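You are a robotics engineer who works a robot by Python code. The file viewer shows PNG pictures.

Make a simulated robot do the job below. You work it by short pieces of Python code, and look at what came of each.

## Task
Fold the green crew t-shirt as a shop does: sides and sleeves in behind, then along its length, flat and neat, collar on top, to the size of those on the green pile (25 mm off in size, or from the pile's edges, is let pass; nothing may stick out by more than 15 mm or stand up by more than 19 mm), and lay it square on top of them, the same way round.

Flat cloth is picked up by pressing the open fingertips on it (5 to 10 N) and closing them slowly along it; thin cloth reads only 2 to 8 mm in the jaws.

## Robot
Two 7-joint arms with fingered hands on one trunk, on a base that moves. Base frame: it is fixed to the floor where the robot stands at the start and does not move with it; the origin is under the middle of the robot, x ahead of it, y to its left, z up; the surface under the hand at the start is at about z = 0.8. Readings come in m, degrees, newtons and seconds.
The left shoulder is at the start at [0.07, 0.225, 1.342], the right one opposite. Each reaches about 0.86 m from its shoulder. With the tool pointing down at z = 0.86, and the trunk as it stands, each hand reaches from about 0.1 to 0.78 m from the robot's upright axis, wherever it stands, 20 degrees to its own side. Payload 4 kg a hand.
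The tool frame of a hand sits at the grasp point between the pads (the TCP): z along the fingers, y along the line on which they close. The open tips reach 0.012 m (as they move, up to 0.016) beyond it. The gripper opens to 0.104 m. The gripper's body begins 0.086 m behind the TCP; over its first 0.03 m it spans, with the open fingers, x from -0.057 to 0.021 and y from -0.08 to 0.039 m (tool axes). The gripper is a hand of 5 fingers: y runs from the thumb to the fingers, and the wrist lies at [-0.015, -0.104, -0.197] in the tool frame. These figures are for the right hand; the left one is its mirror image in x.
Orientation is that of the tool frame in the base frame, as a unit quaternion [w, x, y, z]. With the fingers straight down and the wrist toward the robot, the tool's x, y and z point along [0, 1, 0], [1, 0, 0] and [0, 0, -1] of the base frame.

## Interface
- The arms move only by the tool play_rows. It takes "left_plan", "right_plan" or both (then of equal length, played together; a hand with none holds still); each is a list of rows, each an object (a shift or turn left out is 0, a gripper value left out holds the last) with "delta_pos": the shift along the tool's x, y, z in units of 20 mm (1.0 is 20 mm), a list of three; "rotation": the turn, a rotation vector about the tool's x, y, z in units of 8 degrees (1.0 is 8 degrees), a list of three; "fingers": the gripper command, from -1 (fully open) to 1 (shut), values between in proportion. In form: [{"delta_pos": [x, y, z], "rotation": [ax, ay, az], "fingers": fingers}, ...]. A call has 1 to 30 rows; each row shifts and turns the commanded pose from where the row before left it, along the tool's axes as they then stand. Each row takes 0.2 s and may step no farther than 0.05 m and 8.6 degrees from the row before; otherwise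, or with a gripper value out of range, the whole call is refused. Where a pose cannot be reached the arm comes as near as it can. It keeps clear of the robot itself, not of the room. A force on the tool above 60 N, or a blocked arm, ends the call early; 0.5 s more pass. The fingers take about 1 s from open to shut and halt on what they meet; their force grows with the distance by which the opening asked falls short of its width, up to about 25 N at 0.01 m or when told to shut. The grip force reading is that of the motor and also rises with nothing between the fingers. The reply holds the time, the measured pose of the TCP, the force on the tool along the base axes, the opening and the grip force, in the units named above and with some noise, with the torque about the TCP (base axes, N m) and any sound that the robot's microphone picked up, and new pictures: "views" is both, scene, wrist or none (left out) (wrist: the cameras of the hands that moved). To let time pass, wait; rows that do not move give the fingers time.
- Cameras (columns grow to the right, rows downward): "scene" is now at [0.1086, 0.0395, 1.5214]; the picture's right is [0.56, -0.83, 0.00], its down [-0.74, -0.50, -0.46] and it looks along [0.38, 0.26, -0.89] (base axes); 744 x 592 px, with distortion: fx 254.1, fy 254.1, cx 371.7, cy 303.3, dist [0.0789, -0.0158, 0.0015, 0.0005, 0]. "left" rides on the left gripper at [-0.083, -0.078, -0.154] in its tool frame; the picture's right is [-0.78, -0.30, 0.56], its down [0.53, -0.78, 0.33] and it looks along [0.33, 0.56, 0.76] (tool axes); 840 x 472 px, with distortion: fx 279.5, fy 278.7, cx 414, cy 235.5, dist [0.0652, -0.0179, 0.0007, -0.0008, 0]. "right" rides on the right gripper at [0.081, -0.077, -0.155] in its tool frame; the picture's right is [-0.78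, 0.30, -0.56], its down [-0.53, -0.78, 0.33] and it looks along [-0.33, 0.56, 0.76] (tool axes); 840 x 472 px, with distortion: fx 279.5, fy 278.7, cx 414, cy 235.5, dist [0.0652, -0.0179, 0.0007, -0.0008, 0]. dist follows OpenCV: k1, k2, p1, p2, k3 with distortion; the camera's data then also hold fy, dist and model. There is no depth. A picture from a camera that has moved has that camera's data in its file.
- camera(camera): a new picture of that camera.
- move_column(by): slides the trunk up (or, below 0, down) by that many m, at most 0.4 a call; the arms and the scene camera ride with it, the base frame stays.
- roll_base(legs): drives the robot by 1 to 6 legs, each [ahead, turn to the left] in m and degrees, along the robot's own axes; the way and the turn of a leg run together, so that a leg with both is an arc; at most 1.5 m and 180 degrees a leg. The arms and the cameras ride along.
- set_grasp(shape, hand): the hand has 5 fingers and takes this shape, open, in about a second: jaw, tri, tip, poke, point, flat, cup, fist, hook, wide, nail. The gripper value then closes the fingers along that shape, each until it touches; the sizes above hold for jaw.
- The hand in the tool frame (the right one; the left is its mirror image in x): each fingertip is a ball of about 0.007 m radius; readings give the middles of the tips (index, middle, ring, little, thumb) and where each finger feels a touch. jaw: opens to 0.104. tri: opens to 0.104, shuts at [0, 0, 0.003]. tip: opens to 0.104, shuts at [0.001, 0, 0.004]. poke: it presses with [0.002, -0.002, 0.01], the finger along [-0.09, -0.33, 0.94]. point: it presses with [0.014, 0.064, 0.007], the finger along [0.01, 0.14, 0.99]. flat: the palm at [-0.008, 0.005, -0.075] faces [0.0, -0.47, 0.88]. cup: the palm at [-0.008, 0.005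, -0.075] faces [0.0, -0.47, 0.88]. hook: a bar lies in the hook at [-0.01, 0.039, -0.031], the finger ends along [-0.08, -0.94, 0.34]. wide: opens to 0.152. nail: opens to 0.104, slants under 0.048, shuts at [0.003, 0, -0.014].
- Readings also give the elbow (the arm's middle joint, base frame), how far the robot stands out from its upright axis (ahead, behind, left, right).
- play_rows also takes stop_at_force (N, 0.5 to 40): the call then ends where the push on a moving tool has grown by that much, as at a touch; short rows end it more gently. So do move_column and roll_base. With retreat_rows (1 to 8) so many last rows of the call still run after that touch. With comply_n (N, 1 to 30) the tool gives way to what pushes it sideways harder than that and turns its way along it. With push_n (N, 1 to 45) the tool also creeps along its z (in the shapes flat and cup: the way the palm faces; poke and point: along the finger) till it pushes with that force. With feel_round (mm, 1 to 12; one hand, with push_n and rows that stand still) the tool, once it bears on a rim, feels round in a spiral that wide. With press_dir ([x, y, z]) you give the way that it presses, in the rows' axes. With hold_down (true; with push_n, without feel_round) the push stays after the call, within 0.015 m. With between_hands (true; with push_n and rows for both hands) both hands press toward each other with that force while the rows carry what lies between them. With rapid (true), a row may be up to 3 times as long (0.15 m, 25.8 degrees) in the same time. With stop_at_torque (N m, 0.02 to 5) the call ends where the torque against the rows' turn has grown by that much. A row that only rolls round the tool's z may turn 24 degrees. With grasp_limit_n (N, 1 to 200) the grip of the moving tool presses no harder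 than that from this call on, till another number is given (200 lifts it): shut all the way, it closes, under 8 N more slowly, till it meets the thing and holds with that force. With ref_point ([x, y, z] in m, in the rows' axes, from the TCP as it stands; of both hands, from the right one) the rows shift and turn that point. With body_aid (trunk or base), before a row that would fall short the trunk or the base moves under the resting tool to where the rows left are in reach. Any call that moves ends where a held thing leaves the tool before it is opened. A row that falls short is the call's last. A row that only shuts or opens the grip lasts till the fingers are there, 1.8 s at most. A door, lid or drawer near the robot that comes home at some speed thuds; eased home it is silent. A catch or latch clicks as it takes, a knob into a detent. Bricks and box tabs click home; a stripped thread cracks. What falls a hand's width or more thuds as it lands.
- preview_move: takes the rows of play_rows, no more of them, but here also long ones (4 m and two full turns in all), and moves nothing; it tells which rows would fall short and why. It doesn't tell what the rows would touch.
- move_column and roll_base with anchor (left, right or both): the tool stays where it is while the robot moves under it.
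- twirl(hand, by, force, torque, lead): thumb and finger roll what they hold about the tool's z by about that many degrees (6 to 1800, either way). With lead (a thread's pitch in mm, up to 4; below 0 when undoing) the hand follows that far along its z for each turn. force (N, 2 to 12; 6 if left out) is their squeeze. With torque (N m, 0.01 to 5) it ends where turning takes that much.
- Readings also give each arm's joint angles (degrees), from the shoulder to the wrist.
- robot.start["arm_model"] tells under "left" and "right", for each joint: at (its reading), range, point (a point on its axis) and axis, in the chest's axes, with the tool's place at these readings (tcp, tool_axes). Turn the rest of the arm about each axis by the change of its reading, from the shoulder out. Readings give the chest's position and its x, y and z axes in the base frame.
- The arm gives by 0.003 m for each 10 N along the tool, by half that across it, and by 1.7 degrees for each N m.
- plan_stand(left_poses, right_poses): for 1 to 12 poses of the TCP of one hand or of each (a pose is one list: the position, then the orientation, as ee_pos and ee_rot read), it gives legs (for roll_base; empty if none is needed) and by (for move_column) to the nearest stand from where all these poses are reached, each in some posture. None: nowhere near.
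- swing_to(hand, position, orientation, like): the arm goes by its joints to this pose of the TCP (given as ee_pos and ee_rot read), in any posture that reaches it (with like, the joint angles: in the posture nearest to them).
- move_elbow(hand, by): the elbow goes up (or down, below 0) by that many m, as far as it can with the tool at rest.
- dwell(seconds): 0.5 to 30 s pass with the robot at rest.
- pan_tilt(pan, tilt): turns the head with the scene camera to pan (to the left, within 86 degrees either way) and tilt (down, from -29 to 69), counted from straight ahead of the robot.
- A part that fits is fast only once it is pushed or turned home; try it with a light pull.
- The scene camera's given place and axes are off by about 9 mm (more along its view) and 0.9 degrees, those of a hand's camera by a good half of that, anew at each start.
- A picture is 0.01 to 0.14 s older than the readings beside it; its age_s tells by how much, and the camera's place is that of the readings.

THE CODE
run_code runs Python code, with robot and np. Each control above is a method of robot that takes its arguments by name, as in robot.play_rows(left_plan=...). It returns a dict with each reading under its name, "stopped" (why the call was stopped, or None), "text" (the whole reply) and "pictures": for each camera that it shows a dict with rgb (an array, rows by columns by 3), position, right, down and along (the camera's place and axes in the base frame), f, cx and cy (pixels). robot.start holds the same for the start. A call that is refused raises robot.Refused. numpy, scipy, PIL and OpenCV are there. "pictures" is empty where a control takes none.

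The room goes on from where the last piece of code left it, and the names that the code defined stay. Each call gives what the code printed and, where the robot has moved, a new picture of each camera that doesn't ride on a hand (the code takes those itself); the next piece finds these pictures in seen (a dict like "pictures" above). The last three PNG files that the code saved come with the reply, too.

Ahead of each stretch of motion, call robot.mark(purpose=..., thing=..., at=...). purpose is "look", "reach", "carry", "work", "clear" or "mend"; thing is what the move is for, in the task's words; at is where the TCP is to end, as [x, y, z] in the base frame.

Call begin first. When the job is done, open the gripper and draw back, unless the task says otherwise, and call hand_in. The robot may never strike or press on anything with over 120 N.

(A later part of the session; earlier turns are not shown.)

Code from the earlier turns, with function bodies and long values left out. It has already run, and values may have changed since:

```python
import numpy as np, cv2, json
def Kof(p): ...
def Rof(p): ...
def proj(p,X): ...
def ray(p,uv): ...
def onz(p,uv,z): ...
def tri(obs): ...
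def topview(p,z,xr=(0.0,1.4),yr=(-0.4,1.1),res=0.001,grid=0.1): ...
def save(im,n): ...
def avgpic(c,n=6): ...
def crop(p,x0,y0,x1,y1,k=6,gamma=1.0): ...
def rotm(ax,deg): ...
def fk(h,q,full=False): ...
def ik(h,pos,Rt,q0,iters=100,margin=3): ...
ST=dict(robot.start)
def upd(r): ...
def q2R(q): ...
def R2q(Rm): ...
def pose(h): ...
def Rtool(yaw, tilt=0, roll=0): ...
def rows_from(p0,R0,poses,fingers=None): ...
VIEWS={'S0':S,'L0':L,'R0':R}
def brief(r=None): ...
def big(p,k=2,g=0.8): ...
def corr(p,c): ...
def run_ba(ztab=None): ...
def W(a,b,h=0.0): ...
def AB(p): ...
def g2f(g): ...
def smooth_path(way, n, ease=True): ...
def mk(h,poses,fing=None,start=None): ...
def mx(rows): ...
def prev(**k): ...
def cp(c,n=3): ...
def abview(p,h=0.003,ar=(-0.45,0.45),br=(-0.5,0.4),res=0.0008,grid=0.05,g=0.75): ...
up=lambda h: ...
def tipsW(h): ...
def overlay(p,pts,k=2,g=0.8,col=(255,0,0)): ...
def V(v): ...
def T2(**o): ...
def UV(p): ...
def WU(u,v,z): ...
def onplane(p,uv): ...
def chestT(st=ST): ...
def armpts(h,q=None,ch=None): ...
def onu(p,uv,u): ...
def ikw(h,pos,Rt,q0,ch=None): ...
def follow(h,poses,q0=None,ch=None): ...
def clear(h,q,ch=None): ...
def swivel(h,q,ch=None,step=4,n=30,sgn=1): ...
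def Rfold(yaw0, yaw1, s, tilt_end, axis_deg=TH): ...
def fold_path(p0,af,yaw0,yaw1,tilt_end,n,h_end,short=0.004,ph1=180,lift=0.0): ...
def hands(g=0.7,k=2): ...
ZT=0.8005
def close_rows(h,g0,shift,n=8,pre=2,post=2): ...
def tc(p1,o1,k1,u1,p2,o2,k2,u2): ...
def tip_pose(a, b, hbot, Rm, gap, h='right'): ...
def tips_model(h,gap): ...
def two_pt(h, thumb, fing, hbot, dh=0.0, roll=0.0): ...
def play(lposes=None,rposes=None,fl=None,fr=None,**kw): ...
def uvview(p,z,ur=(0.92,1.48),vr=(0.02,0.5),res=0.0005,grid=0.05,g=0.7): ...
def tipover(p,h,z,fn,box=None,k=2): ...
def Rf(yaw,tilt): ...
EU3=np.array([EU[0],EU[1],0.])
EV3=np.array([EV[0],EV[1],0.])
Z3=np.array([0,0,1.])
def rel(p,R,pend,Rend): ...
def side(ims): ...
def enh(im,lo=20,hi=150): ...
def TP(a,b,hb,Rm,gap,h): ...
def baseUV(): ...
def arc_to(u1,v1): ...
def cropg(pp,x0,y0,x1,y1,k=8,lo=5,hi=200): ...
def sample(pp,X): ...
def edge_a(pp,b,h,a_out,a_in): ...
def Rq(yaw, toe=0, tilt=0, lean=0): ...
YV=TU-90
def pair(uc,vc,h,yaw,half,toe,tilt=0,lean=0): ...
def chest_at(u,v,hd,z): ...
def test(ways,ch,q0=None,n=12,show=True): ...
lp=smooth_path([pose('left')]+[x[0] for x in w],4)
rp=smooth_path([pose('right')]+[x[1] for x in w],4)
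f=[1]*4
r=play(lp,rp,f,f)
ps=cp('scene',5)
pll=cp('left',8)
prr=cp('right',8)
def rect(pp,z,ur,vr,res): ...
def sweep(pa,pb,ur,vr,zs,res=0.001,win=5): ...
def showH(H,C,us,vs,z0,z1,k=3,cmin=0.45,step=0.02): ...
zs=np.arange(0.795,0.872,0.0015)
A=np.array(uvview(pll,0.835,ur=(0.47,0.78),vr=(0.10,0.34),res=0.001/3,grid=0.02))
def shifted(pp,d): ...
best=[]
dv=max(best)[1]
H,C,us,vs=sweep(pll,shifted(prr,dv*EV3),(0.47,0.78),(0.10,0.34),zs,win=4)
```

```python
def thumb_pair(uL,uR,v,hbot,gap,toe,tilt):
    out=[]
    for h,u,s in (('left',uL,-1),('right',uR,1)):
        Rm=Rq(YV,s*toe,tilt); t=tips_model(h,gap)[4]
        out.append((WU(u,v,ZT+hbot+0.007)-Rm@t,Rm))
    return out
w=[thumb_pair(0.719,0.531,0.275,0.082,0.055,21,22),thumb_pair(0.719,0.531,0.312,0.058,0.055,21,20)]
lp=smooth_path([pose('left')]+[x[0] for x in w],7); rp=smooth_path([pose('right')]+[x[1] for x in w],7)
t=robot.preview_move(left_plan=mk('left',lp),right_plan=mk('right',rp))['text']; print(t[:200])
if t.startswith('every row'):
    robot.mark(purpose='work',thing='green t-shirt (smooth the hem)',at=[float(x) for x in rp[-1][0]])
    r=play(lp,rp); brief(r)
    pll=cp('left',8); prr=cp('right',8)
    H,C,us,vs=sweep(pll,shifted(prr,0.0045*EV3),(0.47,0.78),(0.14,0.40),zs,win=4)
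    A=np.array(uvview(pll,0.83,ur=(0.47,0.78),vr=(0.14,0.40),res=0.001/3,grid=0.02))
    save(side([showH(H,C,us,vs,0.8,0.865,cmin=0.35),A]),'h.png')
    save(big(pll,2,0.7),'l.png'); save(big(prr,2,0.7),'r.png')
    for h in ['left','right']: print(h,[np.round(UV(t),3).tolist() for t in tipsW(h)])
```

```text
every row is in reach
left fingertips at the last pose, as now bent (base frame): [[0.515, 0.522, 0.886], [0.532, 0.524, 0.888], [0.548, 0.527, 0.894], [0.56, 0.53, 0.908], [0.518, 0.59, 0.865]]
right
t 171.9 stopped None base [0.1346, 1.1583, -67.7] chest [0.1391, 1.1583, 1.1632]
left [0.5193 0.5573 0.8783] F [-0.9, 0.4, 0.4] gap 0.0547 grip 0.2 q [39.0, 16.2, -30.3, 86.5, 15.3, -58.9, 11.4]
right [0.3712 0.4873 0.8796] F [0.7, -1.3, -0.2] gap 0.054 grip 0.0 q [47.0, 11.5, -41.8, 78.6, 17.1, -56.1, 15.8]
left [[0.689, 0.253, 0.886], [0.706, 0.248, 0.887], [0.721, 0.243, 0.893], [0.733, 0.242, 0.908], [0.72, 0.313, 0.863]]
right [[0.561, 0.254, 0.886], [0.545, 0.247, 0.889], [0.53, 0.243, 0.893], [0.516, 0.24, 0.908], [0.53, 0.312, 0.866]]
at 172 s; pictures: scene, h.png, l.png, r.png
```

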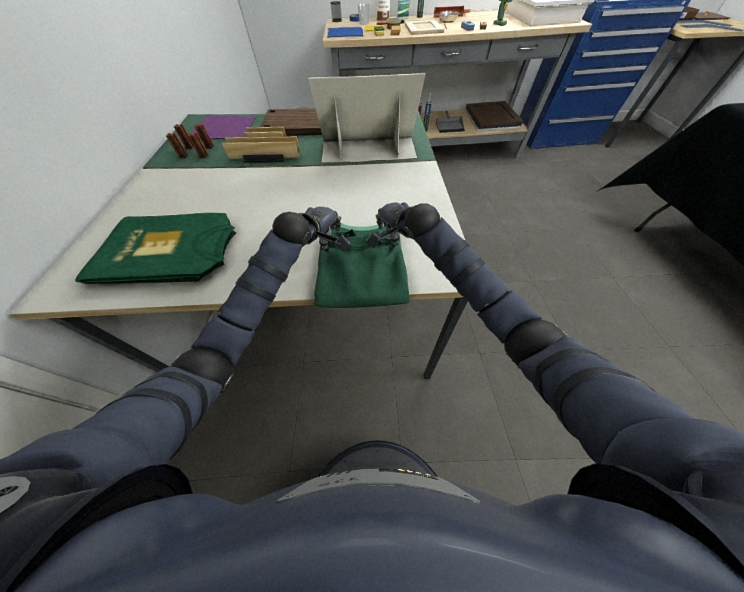

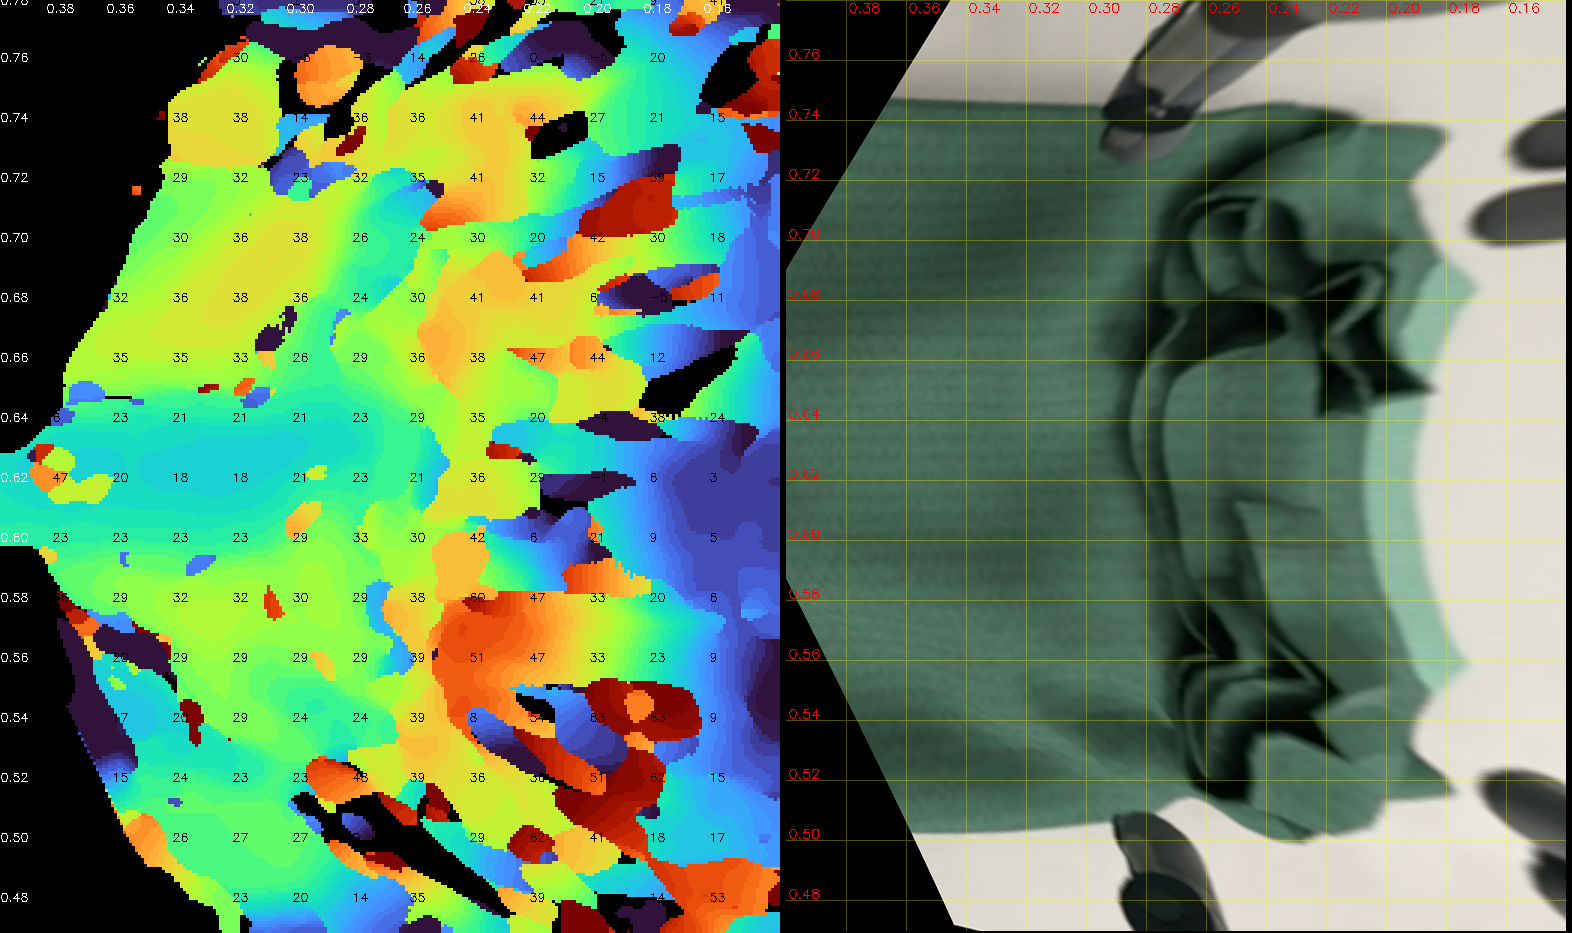

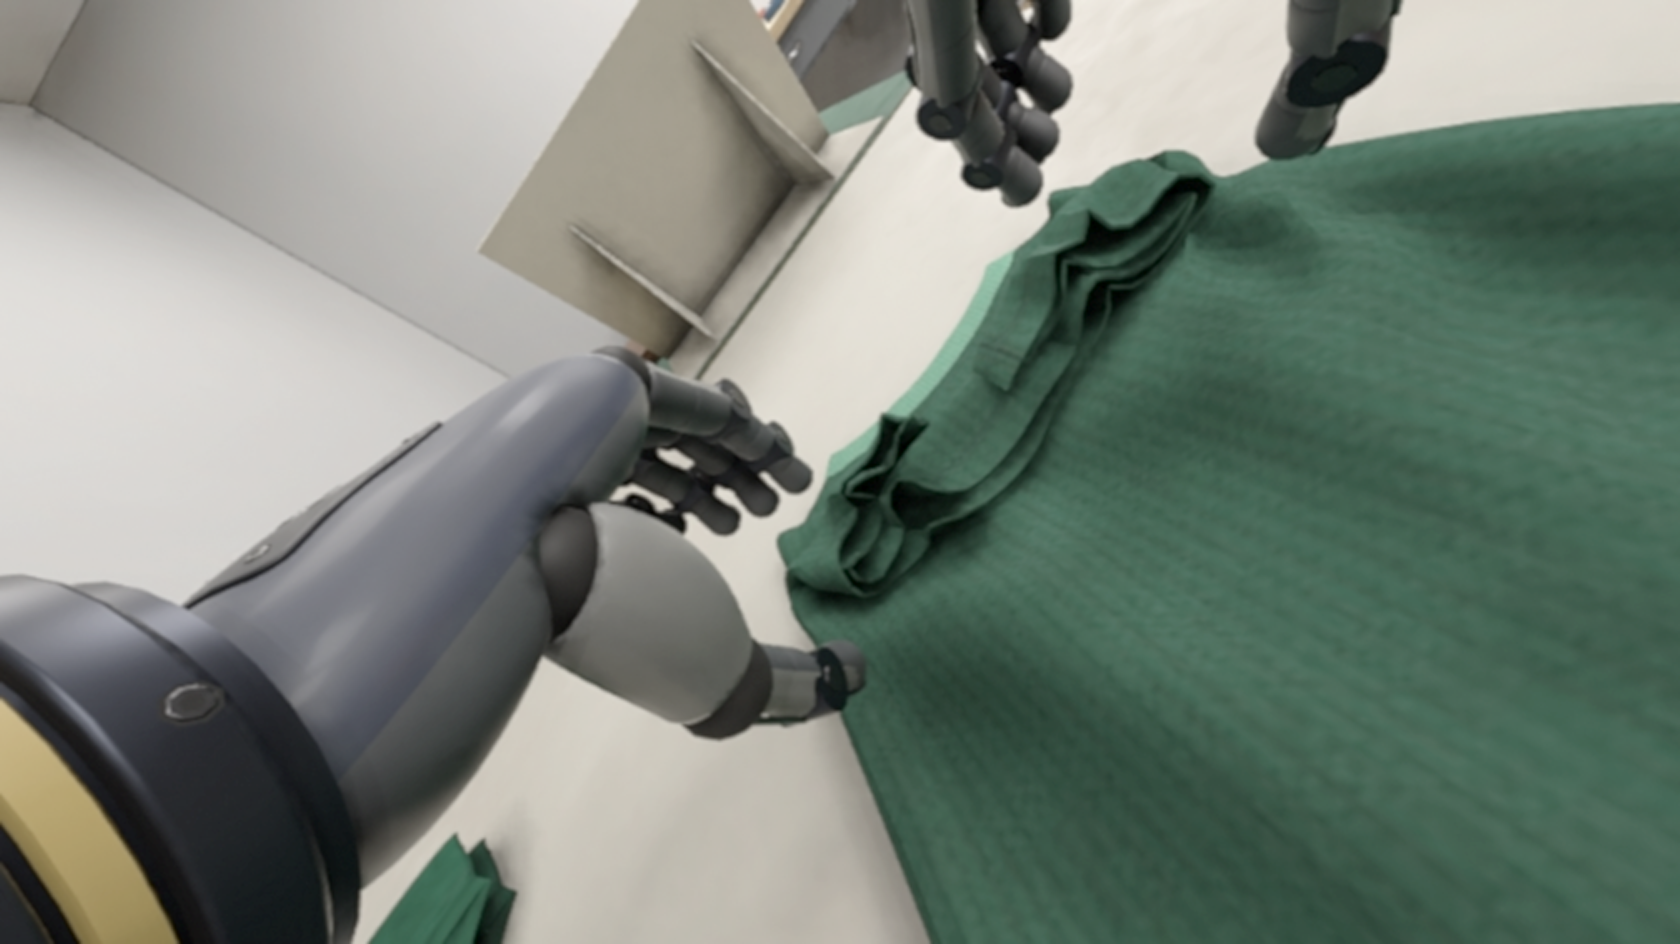

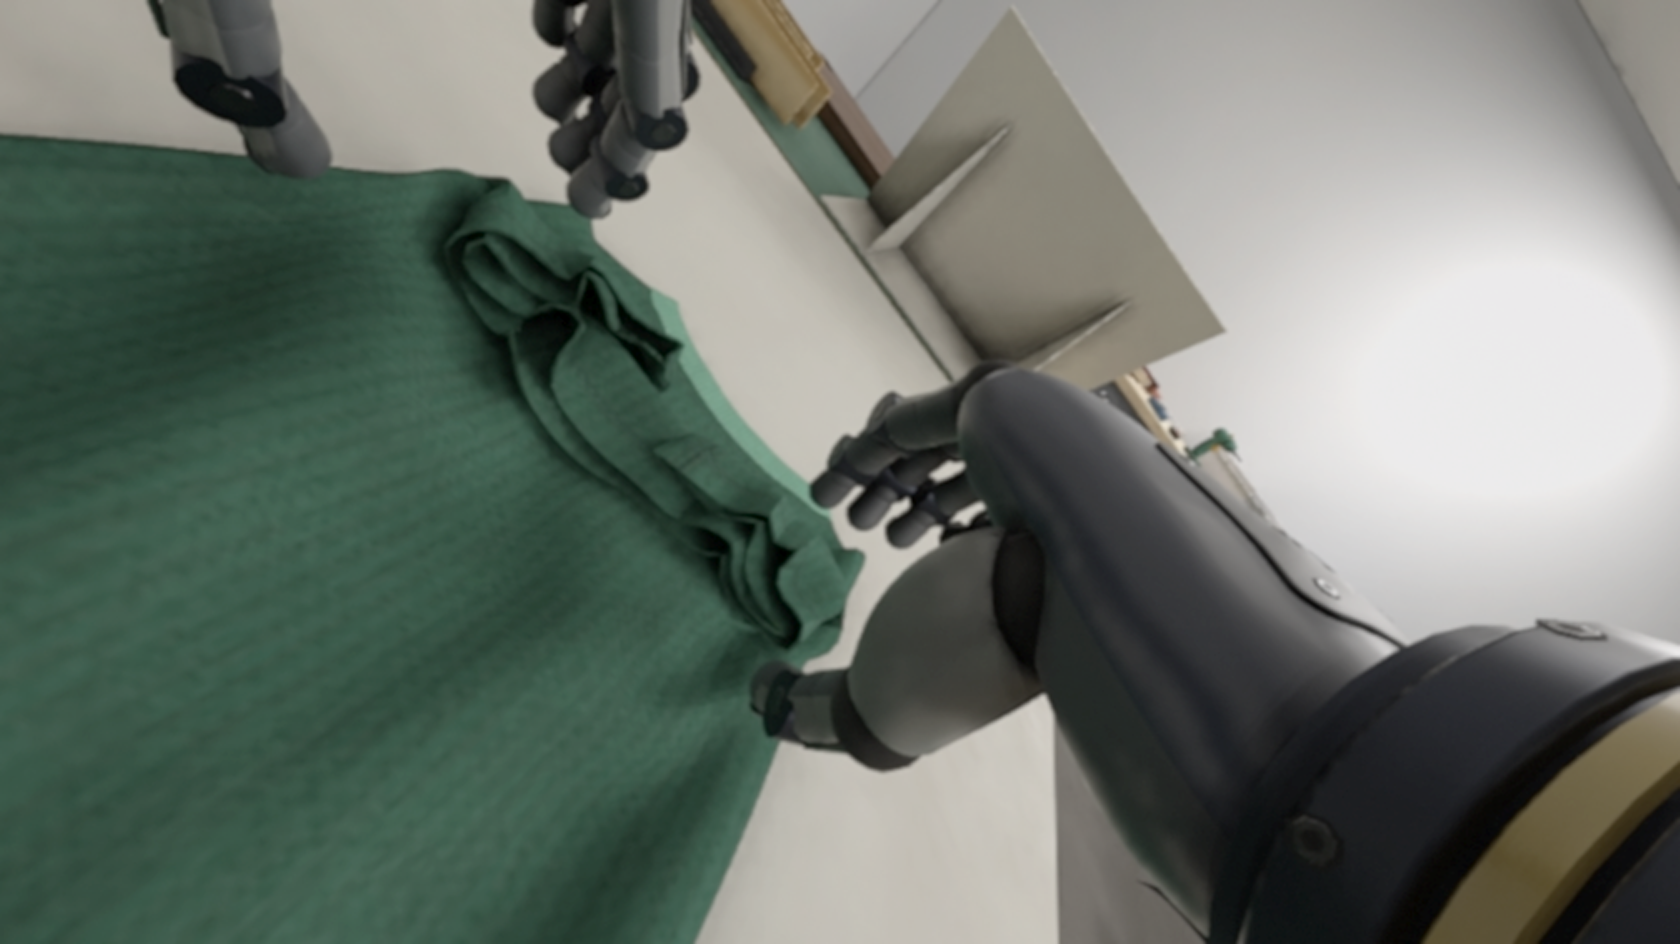

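```python
def tp2(v,hL,hR,tilt,uL=0.712,uR=0.533,gap=0.055,toe=22):
    return thumb_pair(uL,uR,v,hL,gap,toe,tilt)[0],thumb_pair(uL,uR,v,hR,gap,toe,tilt)[1]
w=[tp2(0.298,0.038,0.034,25),tp2(0.278,0.029,0.027,28),tp2(0.24,0.028,0.027,28),tp2(0.205,0.028,0.027,28)]
lp=smooth_path([pose('left')]+[x[0] for x in w],12); rp=smooth_path([pose('right')]+[x[1] for x in w],12)
t=robot.preview_move(left_plan=mk('left',lp),right_plan=mk('right',rp))['text']; print(t[:200])
if t.startswith('every row'):
    robot.mark(purpose='work',thing='green t-shirt (smooth the hem)',at=[float(x) for x in rp[-1][0]])
    r=play(lp,rp); brief(r)
    ps=cp('scene',5); pll=cp('left',3); prr=cp('right',3)
    save(side([uvview(x,0.812,ur=(0.44,0.82),vr=(0.08,0.56),res=0.0008) for x in (ps,pll,prr)]),'uv.png')
    save(big(pll,2,0.7),'l.png'); save(big(prr,2,0.7),'r.png')
```

```text
every row is in reach
left fingertips at the last pose, as now bent (base frame): [[0.552, 0.424, 0.863], [0.568, 0.426, 0.866], [0.584, 0.429, 0.873], [0.595, 0.434, 0.888], [0.557, 0.489, 0.835]]
ri
t 174.8 stopped None base [0.1346, 1.1583, -67.7] chest [0.1389, 1.1584, 1.1632]
left [0.5557 0.4579 0.8529] F [-0.8, -0.1, 0.6] gap 0.0547 grip 0.0 q [51.2, 8.4, -33.2, 52.6, 17.0, -33.4, 3.7]
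right [0.4187 0.3938 0.851 ] F [0.8, 0.3, -1.0] gap 0.0541 grip 0.0 q [58.8, 0.6, -44.1, 39.2, 21.2, -26.8, 6.3]
at 175 s; pictures: scene, uv.png, l.png, r.png
```

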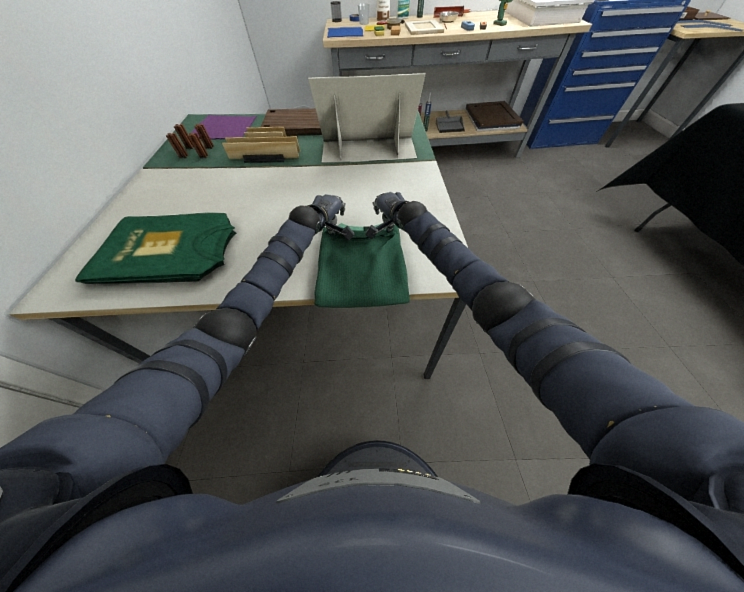

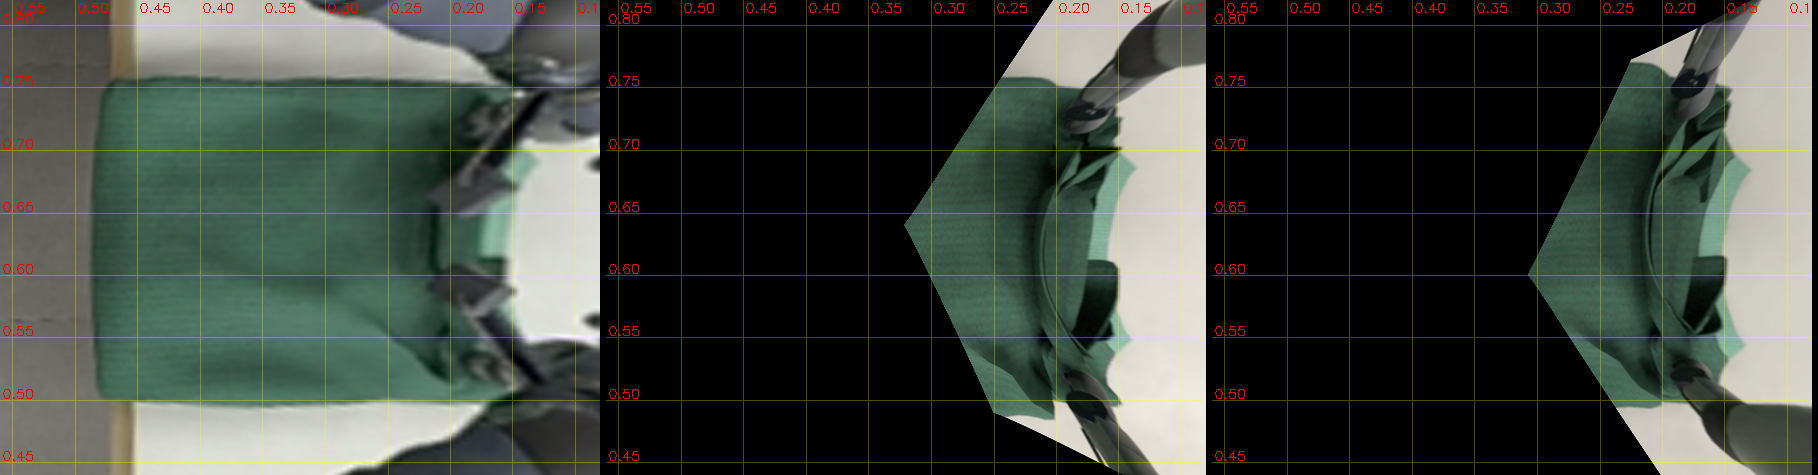

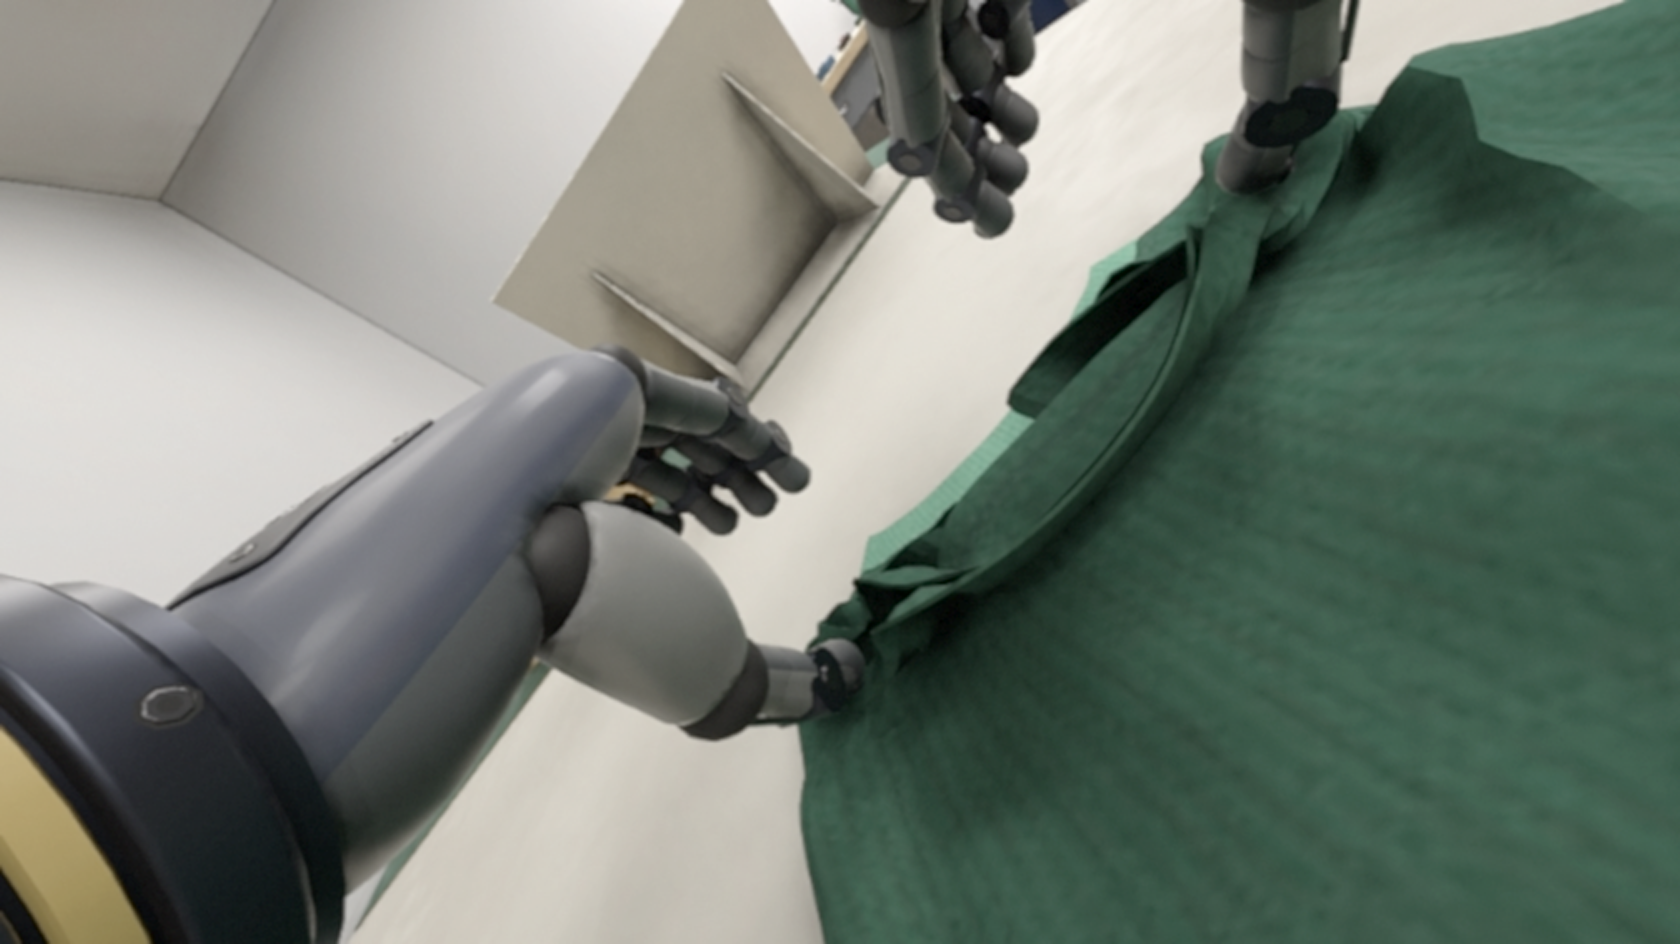

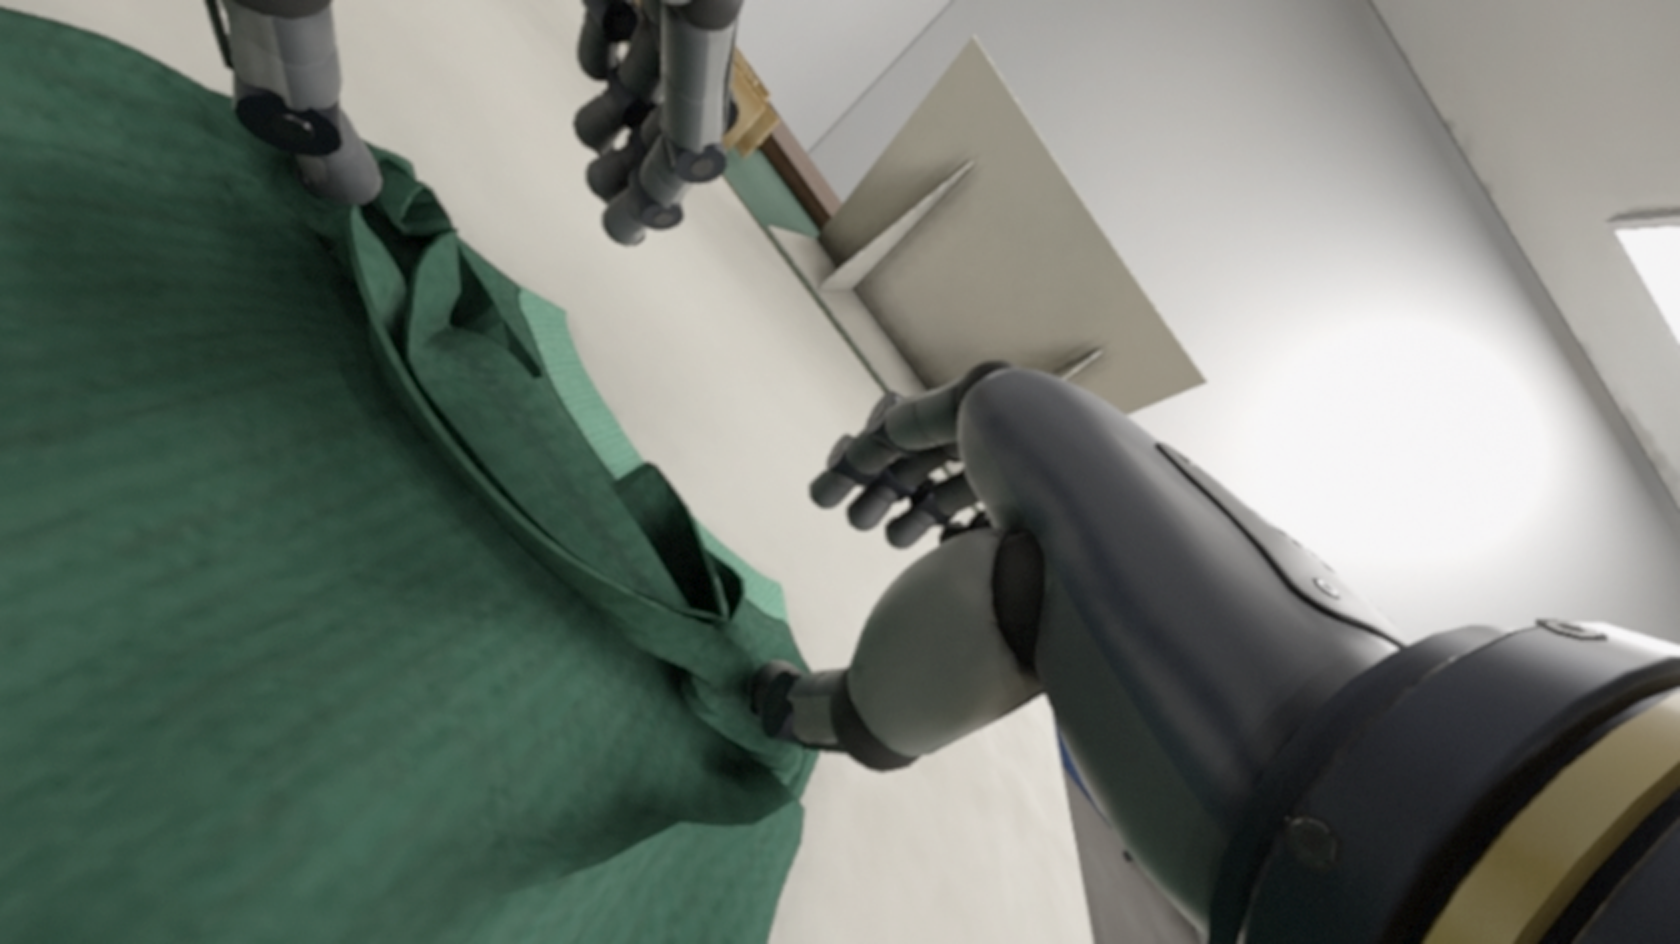

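```python
w=[tp2(0.182,0.027,0.026,32),tp2(0.160,0.025,0.024,36),tp2(0.152,0.034,0.033,37),tp2(0.17,0.07,0.07,37)]
lp=smooth_path([pose('left')]+[x[0] for x in w],11); rp=smooth_path([pose('right')]+[x[1] for x in w],11)
t=robot.preview_move(left_plan=mk('left',lp),right_plan=mk('right',rp))['text']; print(t[:300])
if t.startswith('every row'):
    r=play(lp,rp); brief(r)
    ps=cp('scene',5); pll=cp('left',3); prr=cp('right',3)
    save(side([uvview(x,0.812,ur=(0.44,0.82),vr=(0.08,0.56),res=0.0008) for x in (ps,pll,prr)]),'uv.png')
    save(big(pll,2,0.7),'l.png'); save(big(prr,2,0.7),'r.png')
```

```text
right hand would fall short: row 5, 6 (row 5: the arm is stretched; short by 0.008 m and 2.0 degrees; another posture of the arm reaches the last pose; with body_aid the robot looks for a place from which the rows are in reach)
left fingertips at the last pose, as now bent (base frame): [[0.565, 0.3
at 175 s; pictures: scene
```

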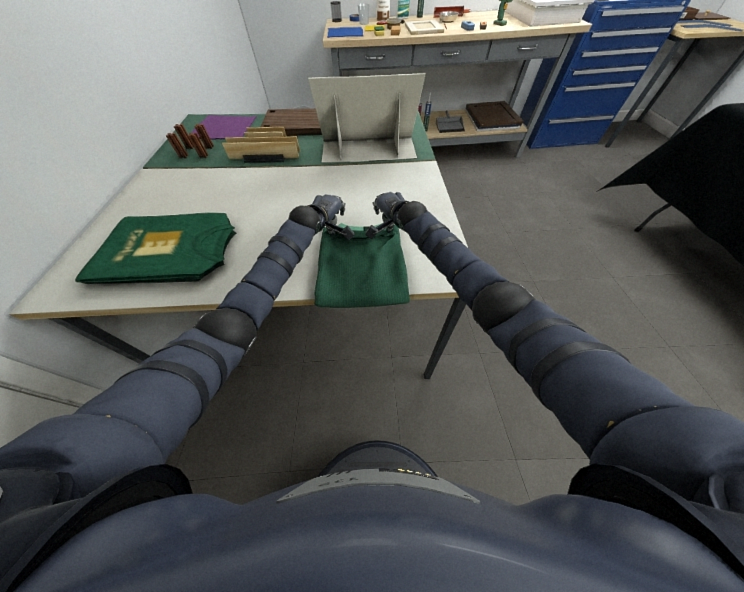

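```python
seq=[(0.198,0.028,29,0.051),(0.189,0.027,30,0.046),(0.180,0.0265,31,0.040),(0.171,0.026,32,0.034),(0.164,0.0255,33,0.028),(0.160,0.027,34,0.025),(0.160,0.034,34,0.025),(0.164,0.046,34,0.025),(0.172,0.060,34,0.025),(0.182,0.072,34,0.025)]
lp=[];rp=[];f=[]
for v,hh,tl,g in seq:
    a,b=tp2(v,hh,hh-0.001,tl,gap=g); lp.append(a); rp.append(b); f.append(g2f(g))
t=robot.preview_move(left_plan=mk('left',lp,f),right_plan=mk('right',rp,f))['text']; print(t[:300])
if t.startswith('every row'):
    r=play(lp,rp,f,f); brief(r)
    ps=cp('scene',5); pll=cp('left',3); prr=cp('right',3)
    save(side([uvview(x,0.812,ur=(0.44,0.82),vr=(0.08,0.56),res=0.0008) for x in (ps,pll,prr)]),'uv.png')
    save(big(pll,2,0.7),'l.png'); save(big(prr,2,0.7),'r.png')
```

```text
every row is in reach
left fingertips at the last pose, as now bent (base frame): [[0.561, 0.42, 0.905], [0.578, 0.422, 0.909], [0.593, 0.426, 0.916], [0.604, 0.432, 0.931], [0.568, 0.482, 0.871]]
right fingertips at the last pose, as now bent (base frame): [[0.445, 0.366, 0.904], [0.433, 0.354, 0.9
t 177.9 stopped None base [0.1346, 1.1583, -67.7] chest [0.1389, 1.1585, 1.1629]
left [0.5668 0.4524 0.8919] F [-0.5, -0.1, -1.3] gap 0.0263 grip 0.2 q [50.6, 9.5, -31.2, 57.1, 12.7, -31.7, 4.7]
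right [0.4162 0.3822 0.8914] F [1.0, -0.8, -1.2] gap 0.0261 grip 0.2 q [61.4, 6.0, -54.5, 45.6, 16.2, -24.3, 21.3]
at 178 s; pictures: scene, uv.png, l.png, r.png
```

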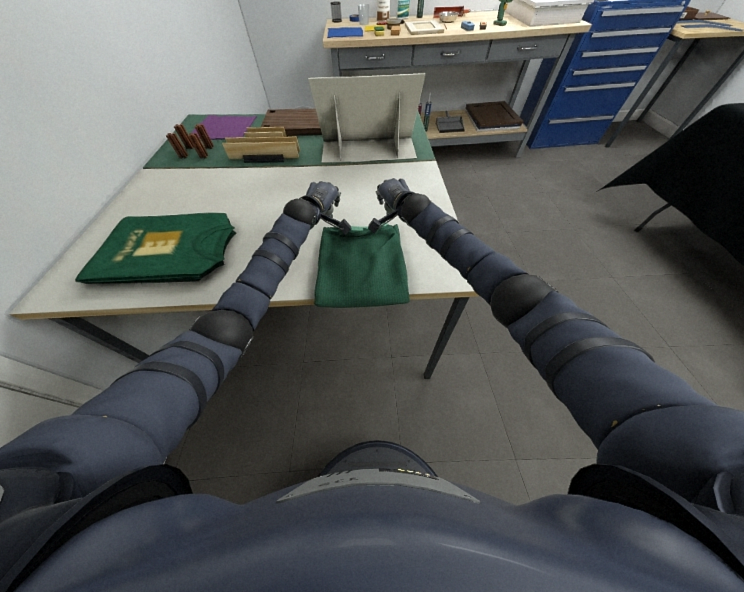

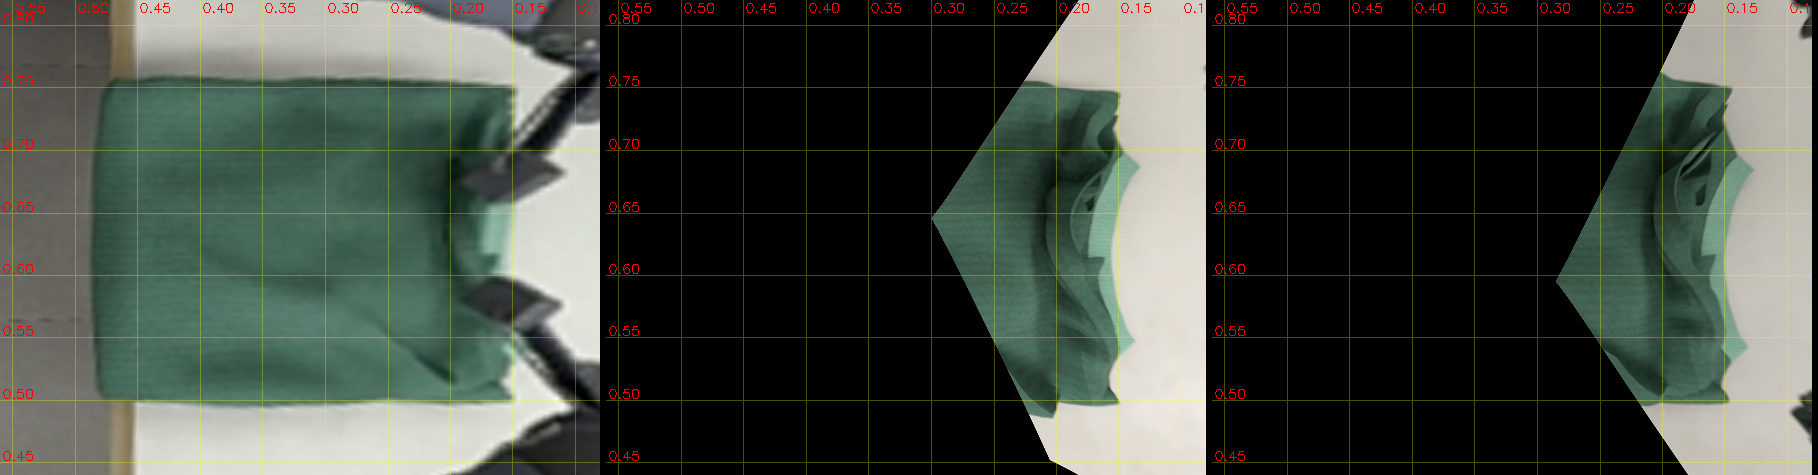

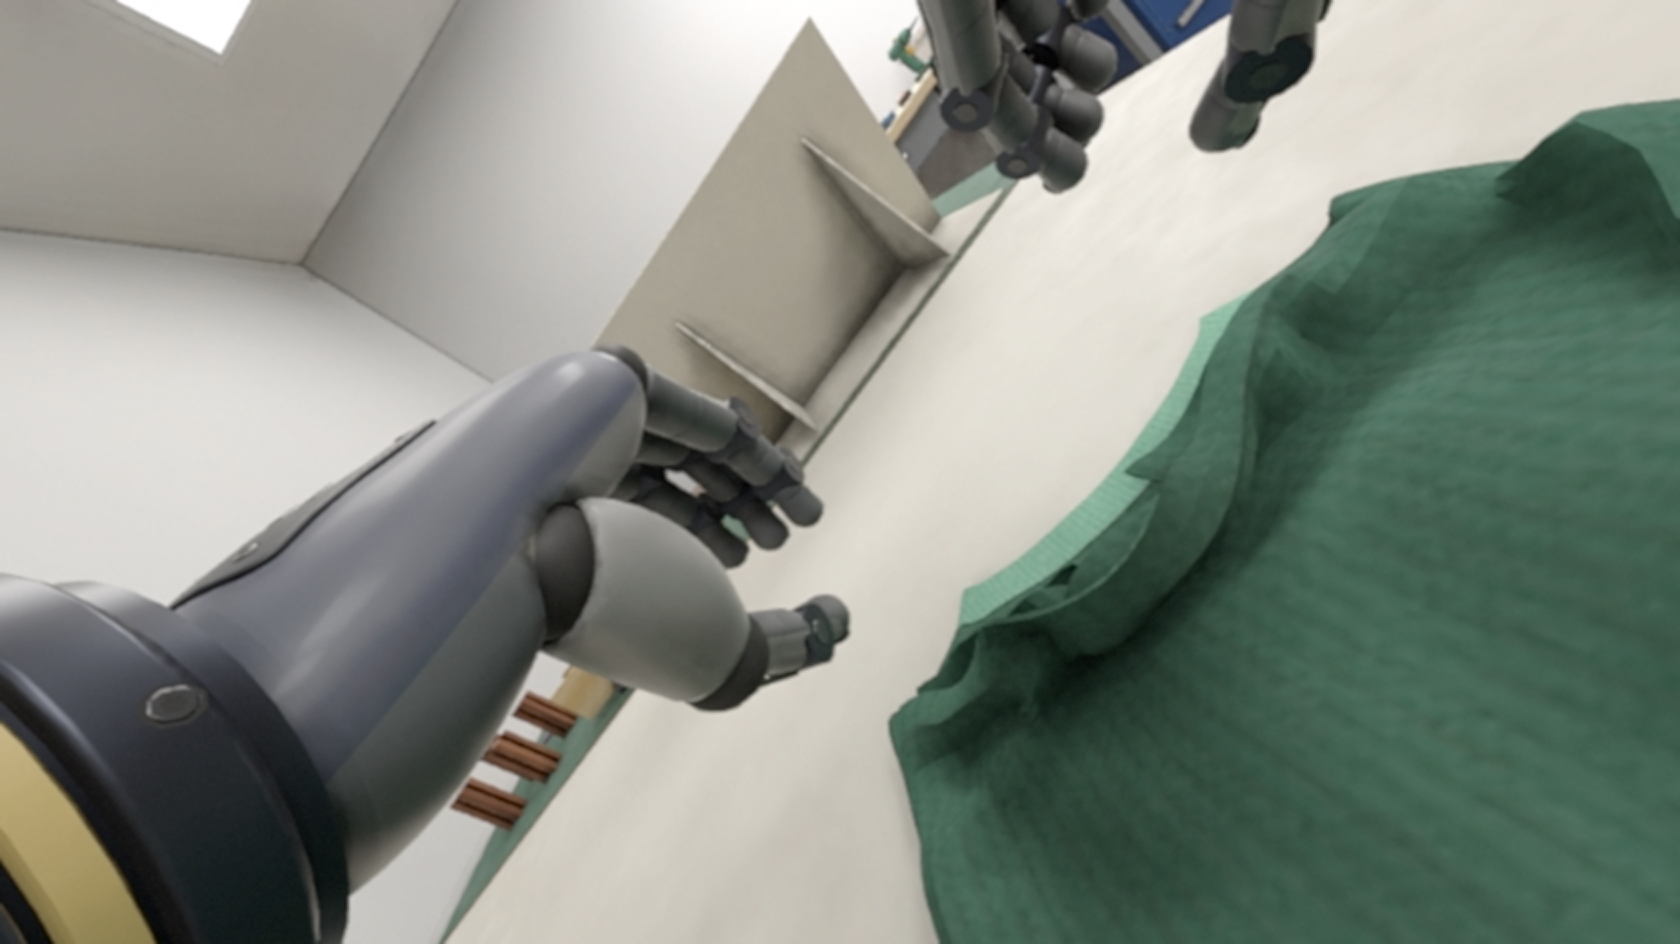

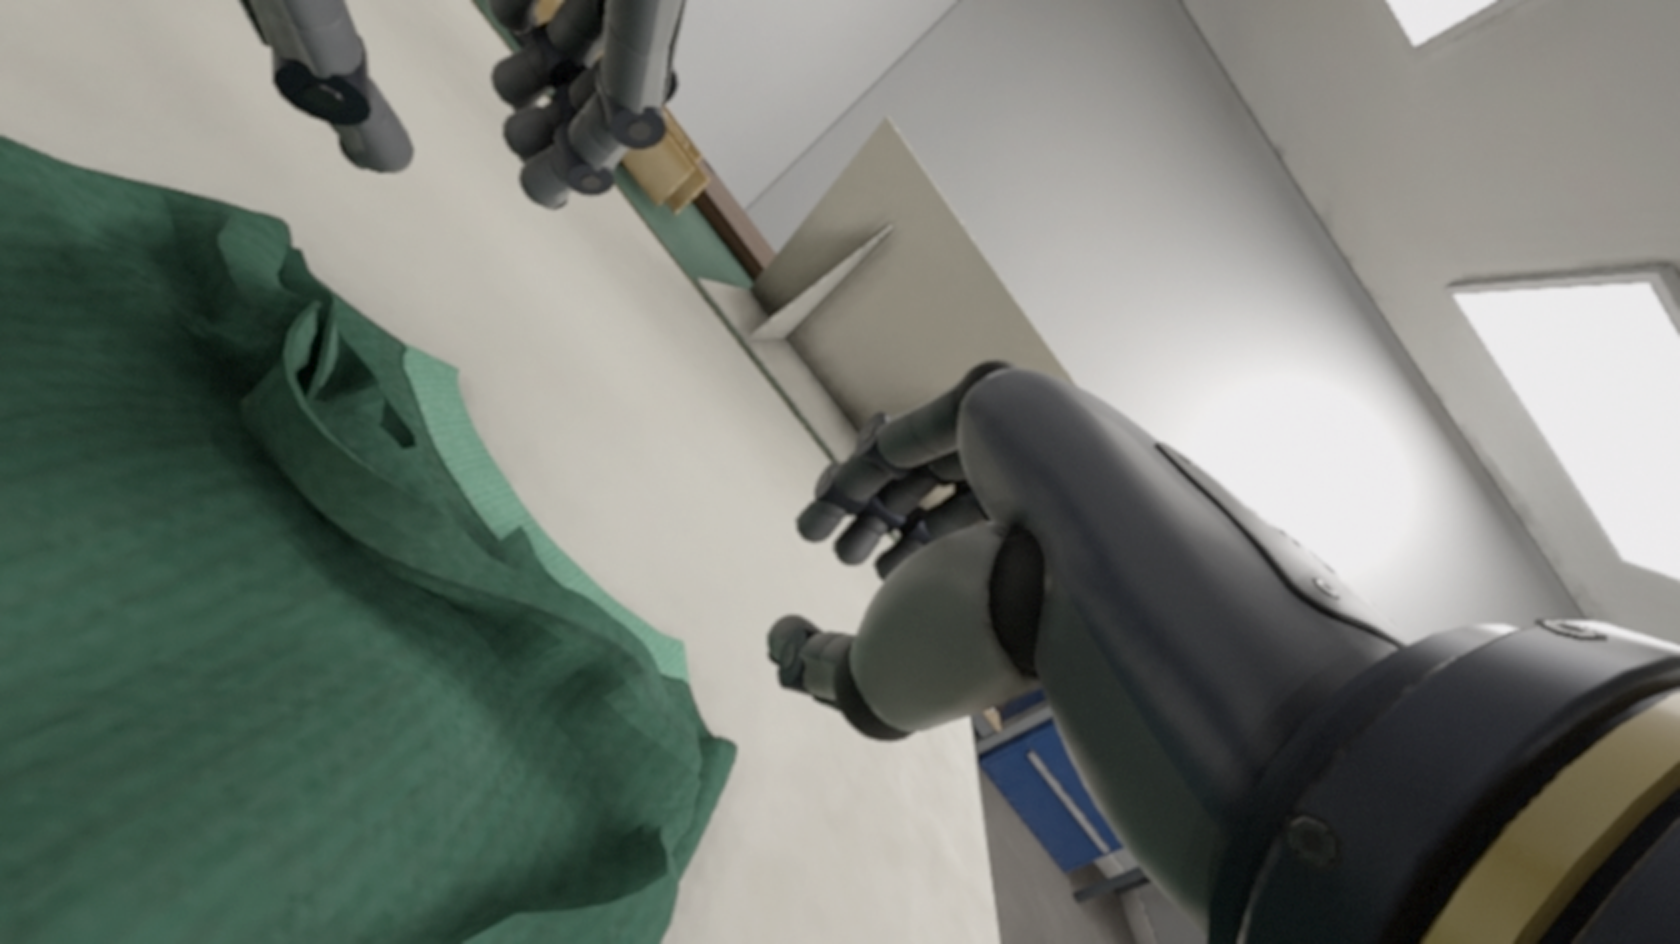

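```python
uc=0.627
w=[pair(uc,0.33,0.125,YV,0.097,14,44,-4),pair(uc,0.47,0.115,YV,0.10,6,60,-8),pair(uc,0.535,0.06,YV,0.099,1,74,-11),pair(uc,0.53,0.008,YV,0.098,0,80,-11)]
lp=smooth_path([pose('left')]+[x[0] for x in w],22); rp=smooth_path([pose('right')]+[x[1] for x in w],22)
f=[g2f(g) for g in np.concatenate([np.full(6,0.025),np.linspace(0.03,0.085,12),np.full(4,0.085)])]
print(prev(left_plan=mk('left',lp,f),right_plan=mk('right',rp,f)))
for h,pp in (('left',lp),('right',rp)):
    qs=follow(h,pp); print(h,[np.round(q).astype(int).tolist() for q,e in qs[3::6]])
    print([np.round(UV(x[0]+x[1]@tips_model(h,(1-ff)*0.052)[4]),3).tolist()[1:] for x,ff in zip(pp[8:],f[8:])])
```

```text
{'left_plan': (np.float64(0.026), np.float64(4.0)), 'right_plan': (np.float64(0.026), np.float64(4.0))} every row is in reach
left fingertips at the last pose, as now bent (base frame): [[0.426, 0.779, 0.828], [0.442, 0.785, 0.826], [0.458, 0.792, 0.827], [0.469, 0.807, 0.829], [0.428, 0.788, 0.788]]
right fingertips at the last pose, as now bent (base frame): [[0.263, 0.702, 0.828], [0.249, 0.692, 0.827], [0.234, 0.686, 0.827], [0.215, 0.686, 0.831], [0.254, 0.706, 0.787]]
None
left [[39, 14, -27, 80, 6, -39, 11], [12, 15, -19, 113, -9, -39, 20], [-25, -3, -8, 123, -31, 4, 26], [-24, -13, 4, 95, -25, 48, 17]]
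[[0.352, 0.905], [0.379, 0.902], [0.405, 0.898], [0.432, 0.893], [0.457, 0.888], [0.48, 0.882], [0.5, 0.873], [0.522, 0.858], [0.538, 0.838], [0.546, 0.819], [0.545, 0.803], [0.543, 0.788], [0.54, 0.773], [0.536, 0.759]]
right [[50, 14, -49, 72, 4, -35, 30], [26, 21, -40, 107, -18, -43, 43], [-22, -12, -11, 120, -82, 11, 69], [-21, -20, 4, 92, -38, 51, 23]]
[[0.353, 0.905], [0.379, 0.902], [0.406, 0.898], [0.433, 0.893], [0.457, 0.888], [0.48, 0.882], [0.501, 0.873], [0.522, 0.858], [0.538, 0.838], [0.547, 0.819], [0.545, 0.803], [0.543, 0.788], [0.54, 0.773], [0.536, 0.759]]
at 178 s; pictures: scene
```

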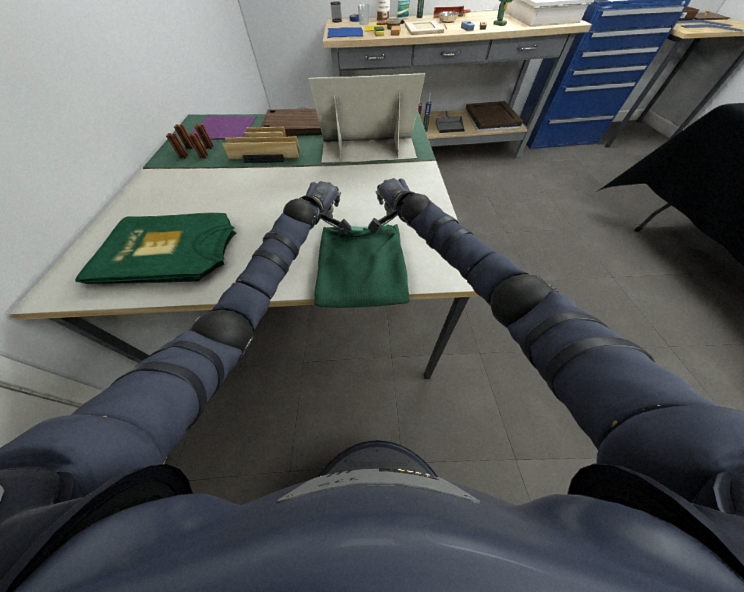

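```python
robot.mark(purpose='reach',thing='folded green t-shirt (its fold)',at=[float(x) for x in pair(uc,0.46,0.008,YV,0.098,0,80,-11)[1][0]])
r=play(lp,rp,f,f); brief(r)
for h in ['left','right']: print(h,np.round(UV(pose(h)[0]),4),np.round(UV(np.array(ST[h+'_elbow'])),3),[np.round(UV(t),3).tolist() for t in tipsW(h)])
ps=cp('scene',5); pll=cp('left',5); prr=cp('right',5); VIEWS['S6']=ps; VIEWS['L6']=pll; VIEWS['R6']=prr
save(uvview(ps,0.812,ur=(0.44,0.82),vr=(0.08,0.56),res=0.0005),'uv.png')
save(big(pll,2,0.7),'l.png'); save(big(prr,2,0.7),'r.png')
```

```text
t 184.1 stopped None base [0.1346, 1.1583, -67.7] chest [0.1389, 1.1584, 1.163]
left [0.4286 0.7882 0.8087] F [-0.7, 1.0, 0.0] gap 0.0833 grip 0.1 q [-18.2, 15.0, -25.6, 95.0, 29.4, 49.3, -23.8]
right [0.2548 0.7051 0.8093] F [-0.6, -1.3, 1.1] gap 0.0848 grip 0.0 q [-3.7, 22.8, -48.7, 91.7, -130.1, -56.0, 141.4]
left [0.7234 0.5307 0.8087] [0.921 0.987 0.853] [[0.717, 0.519, 0.858], [0.733, 0.516, 0.857], [0.751, 0.516, 0.857], [0.768, 0.529, 0.857], [0.724, 0.536, 0.759]]
right [0.5308 0.5295 0.8093] [0.277 0.944 0.853] [[0.538, 0.517, 0.858], [0.52, 0.515, 0.857], [0.503, 0.515, 0.858], [0.486, 0.527, 0.859], [0.531, 0.536, 0.758]]
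at 184 s; pictures: scene, uv.png, l.png, r.png
```

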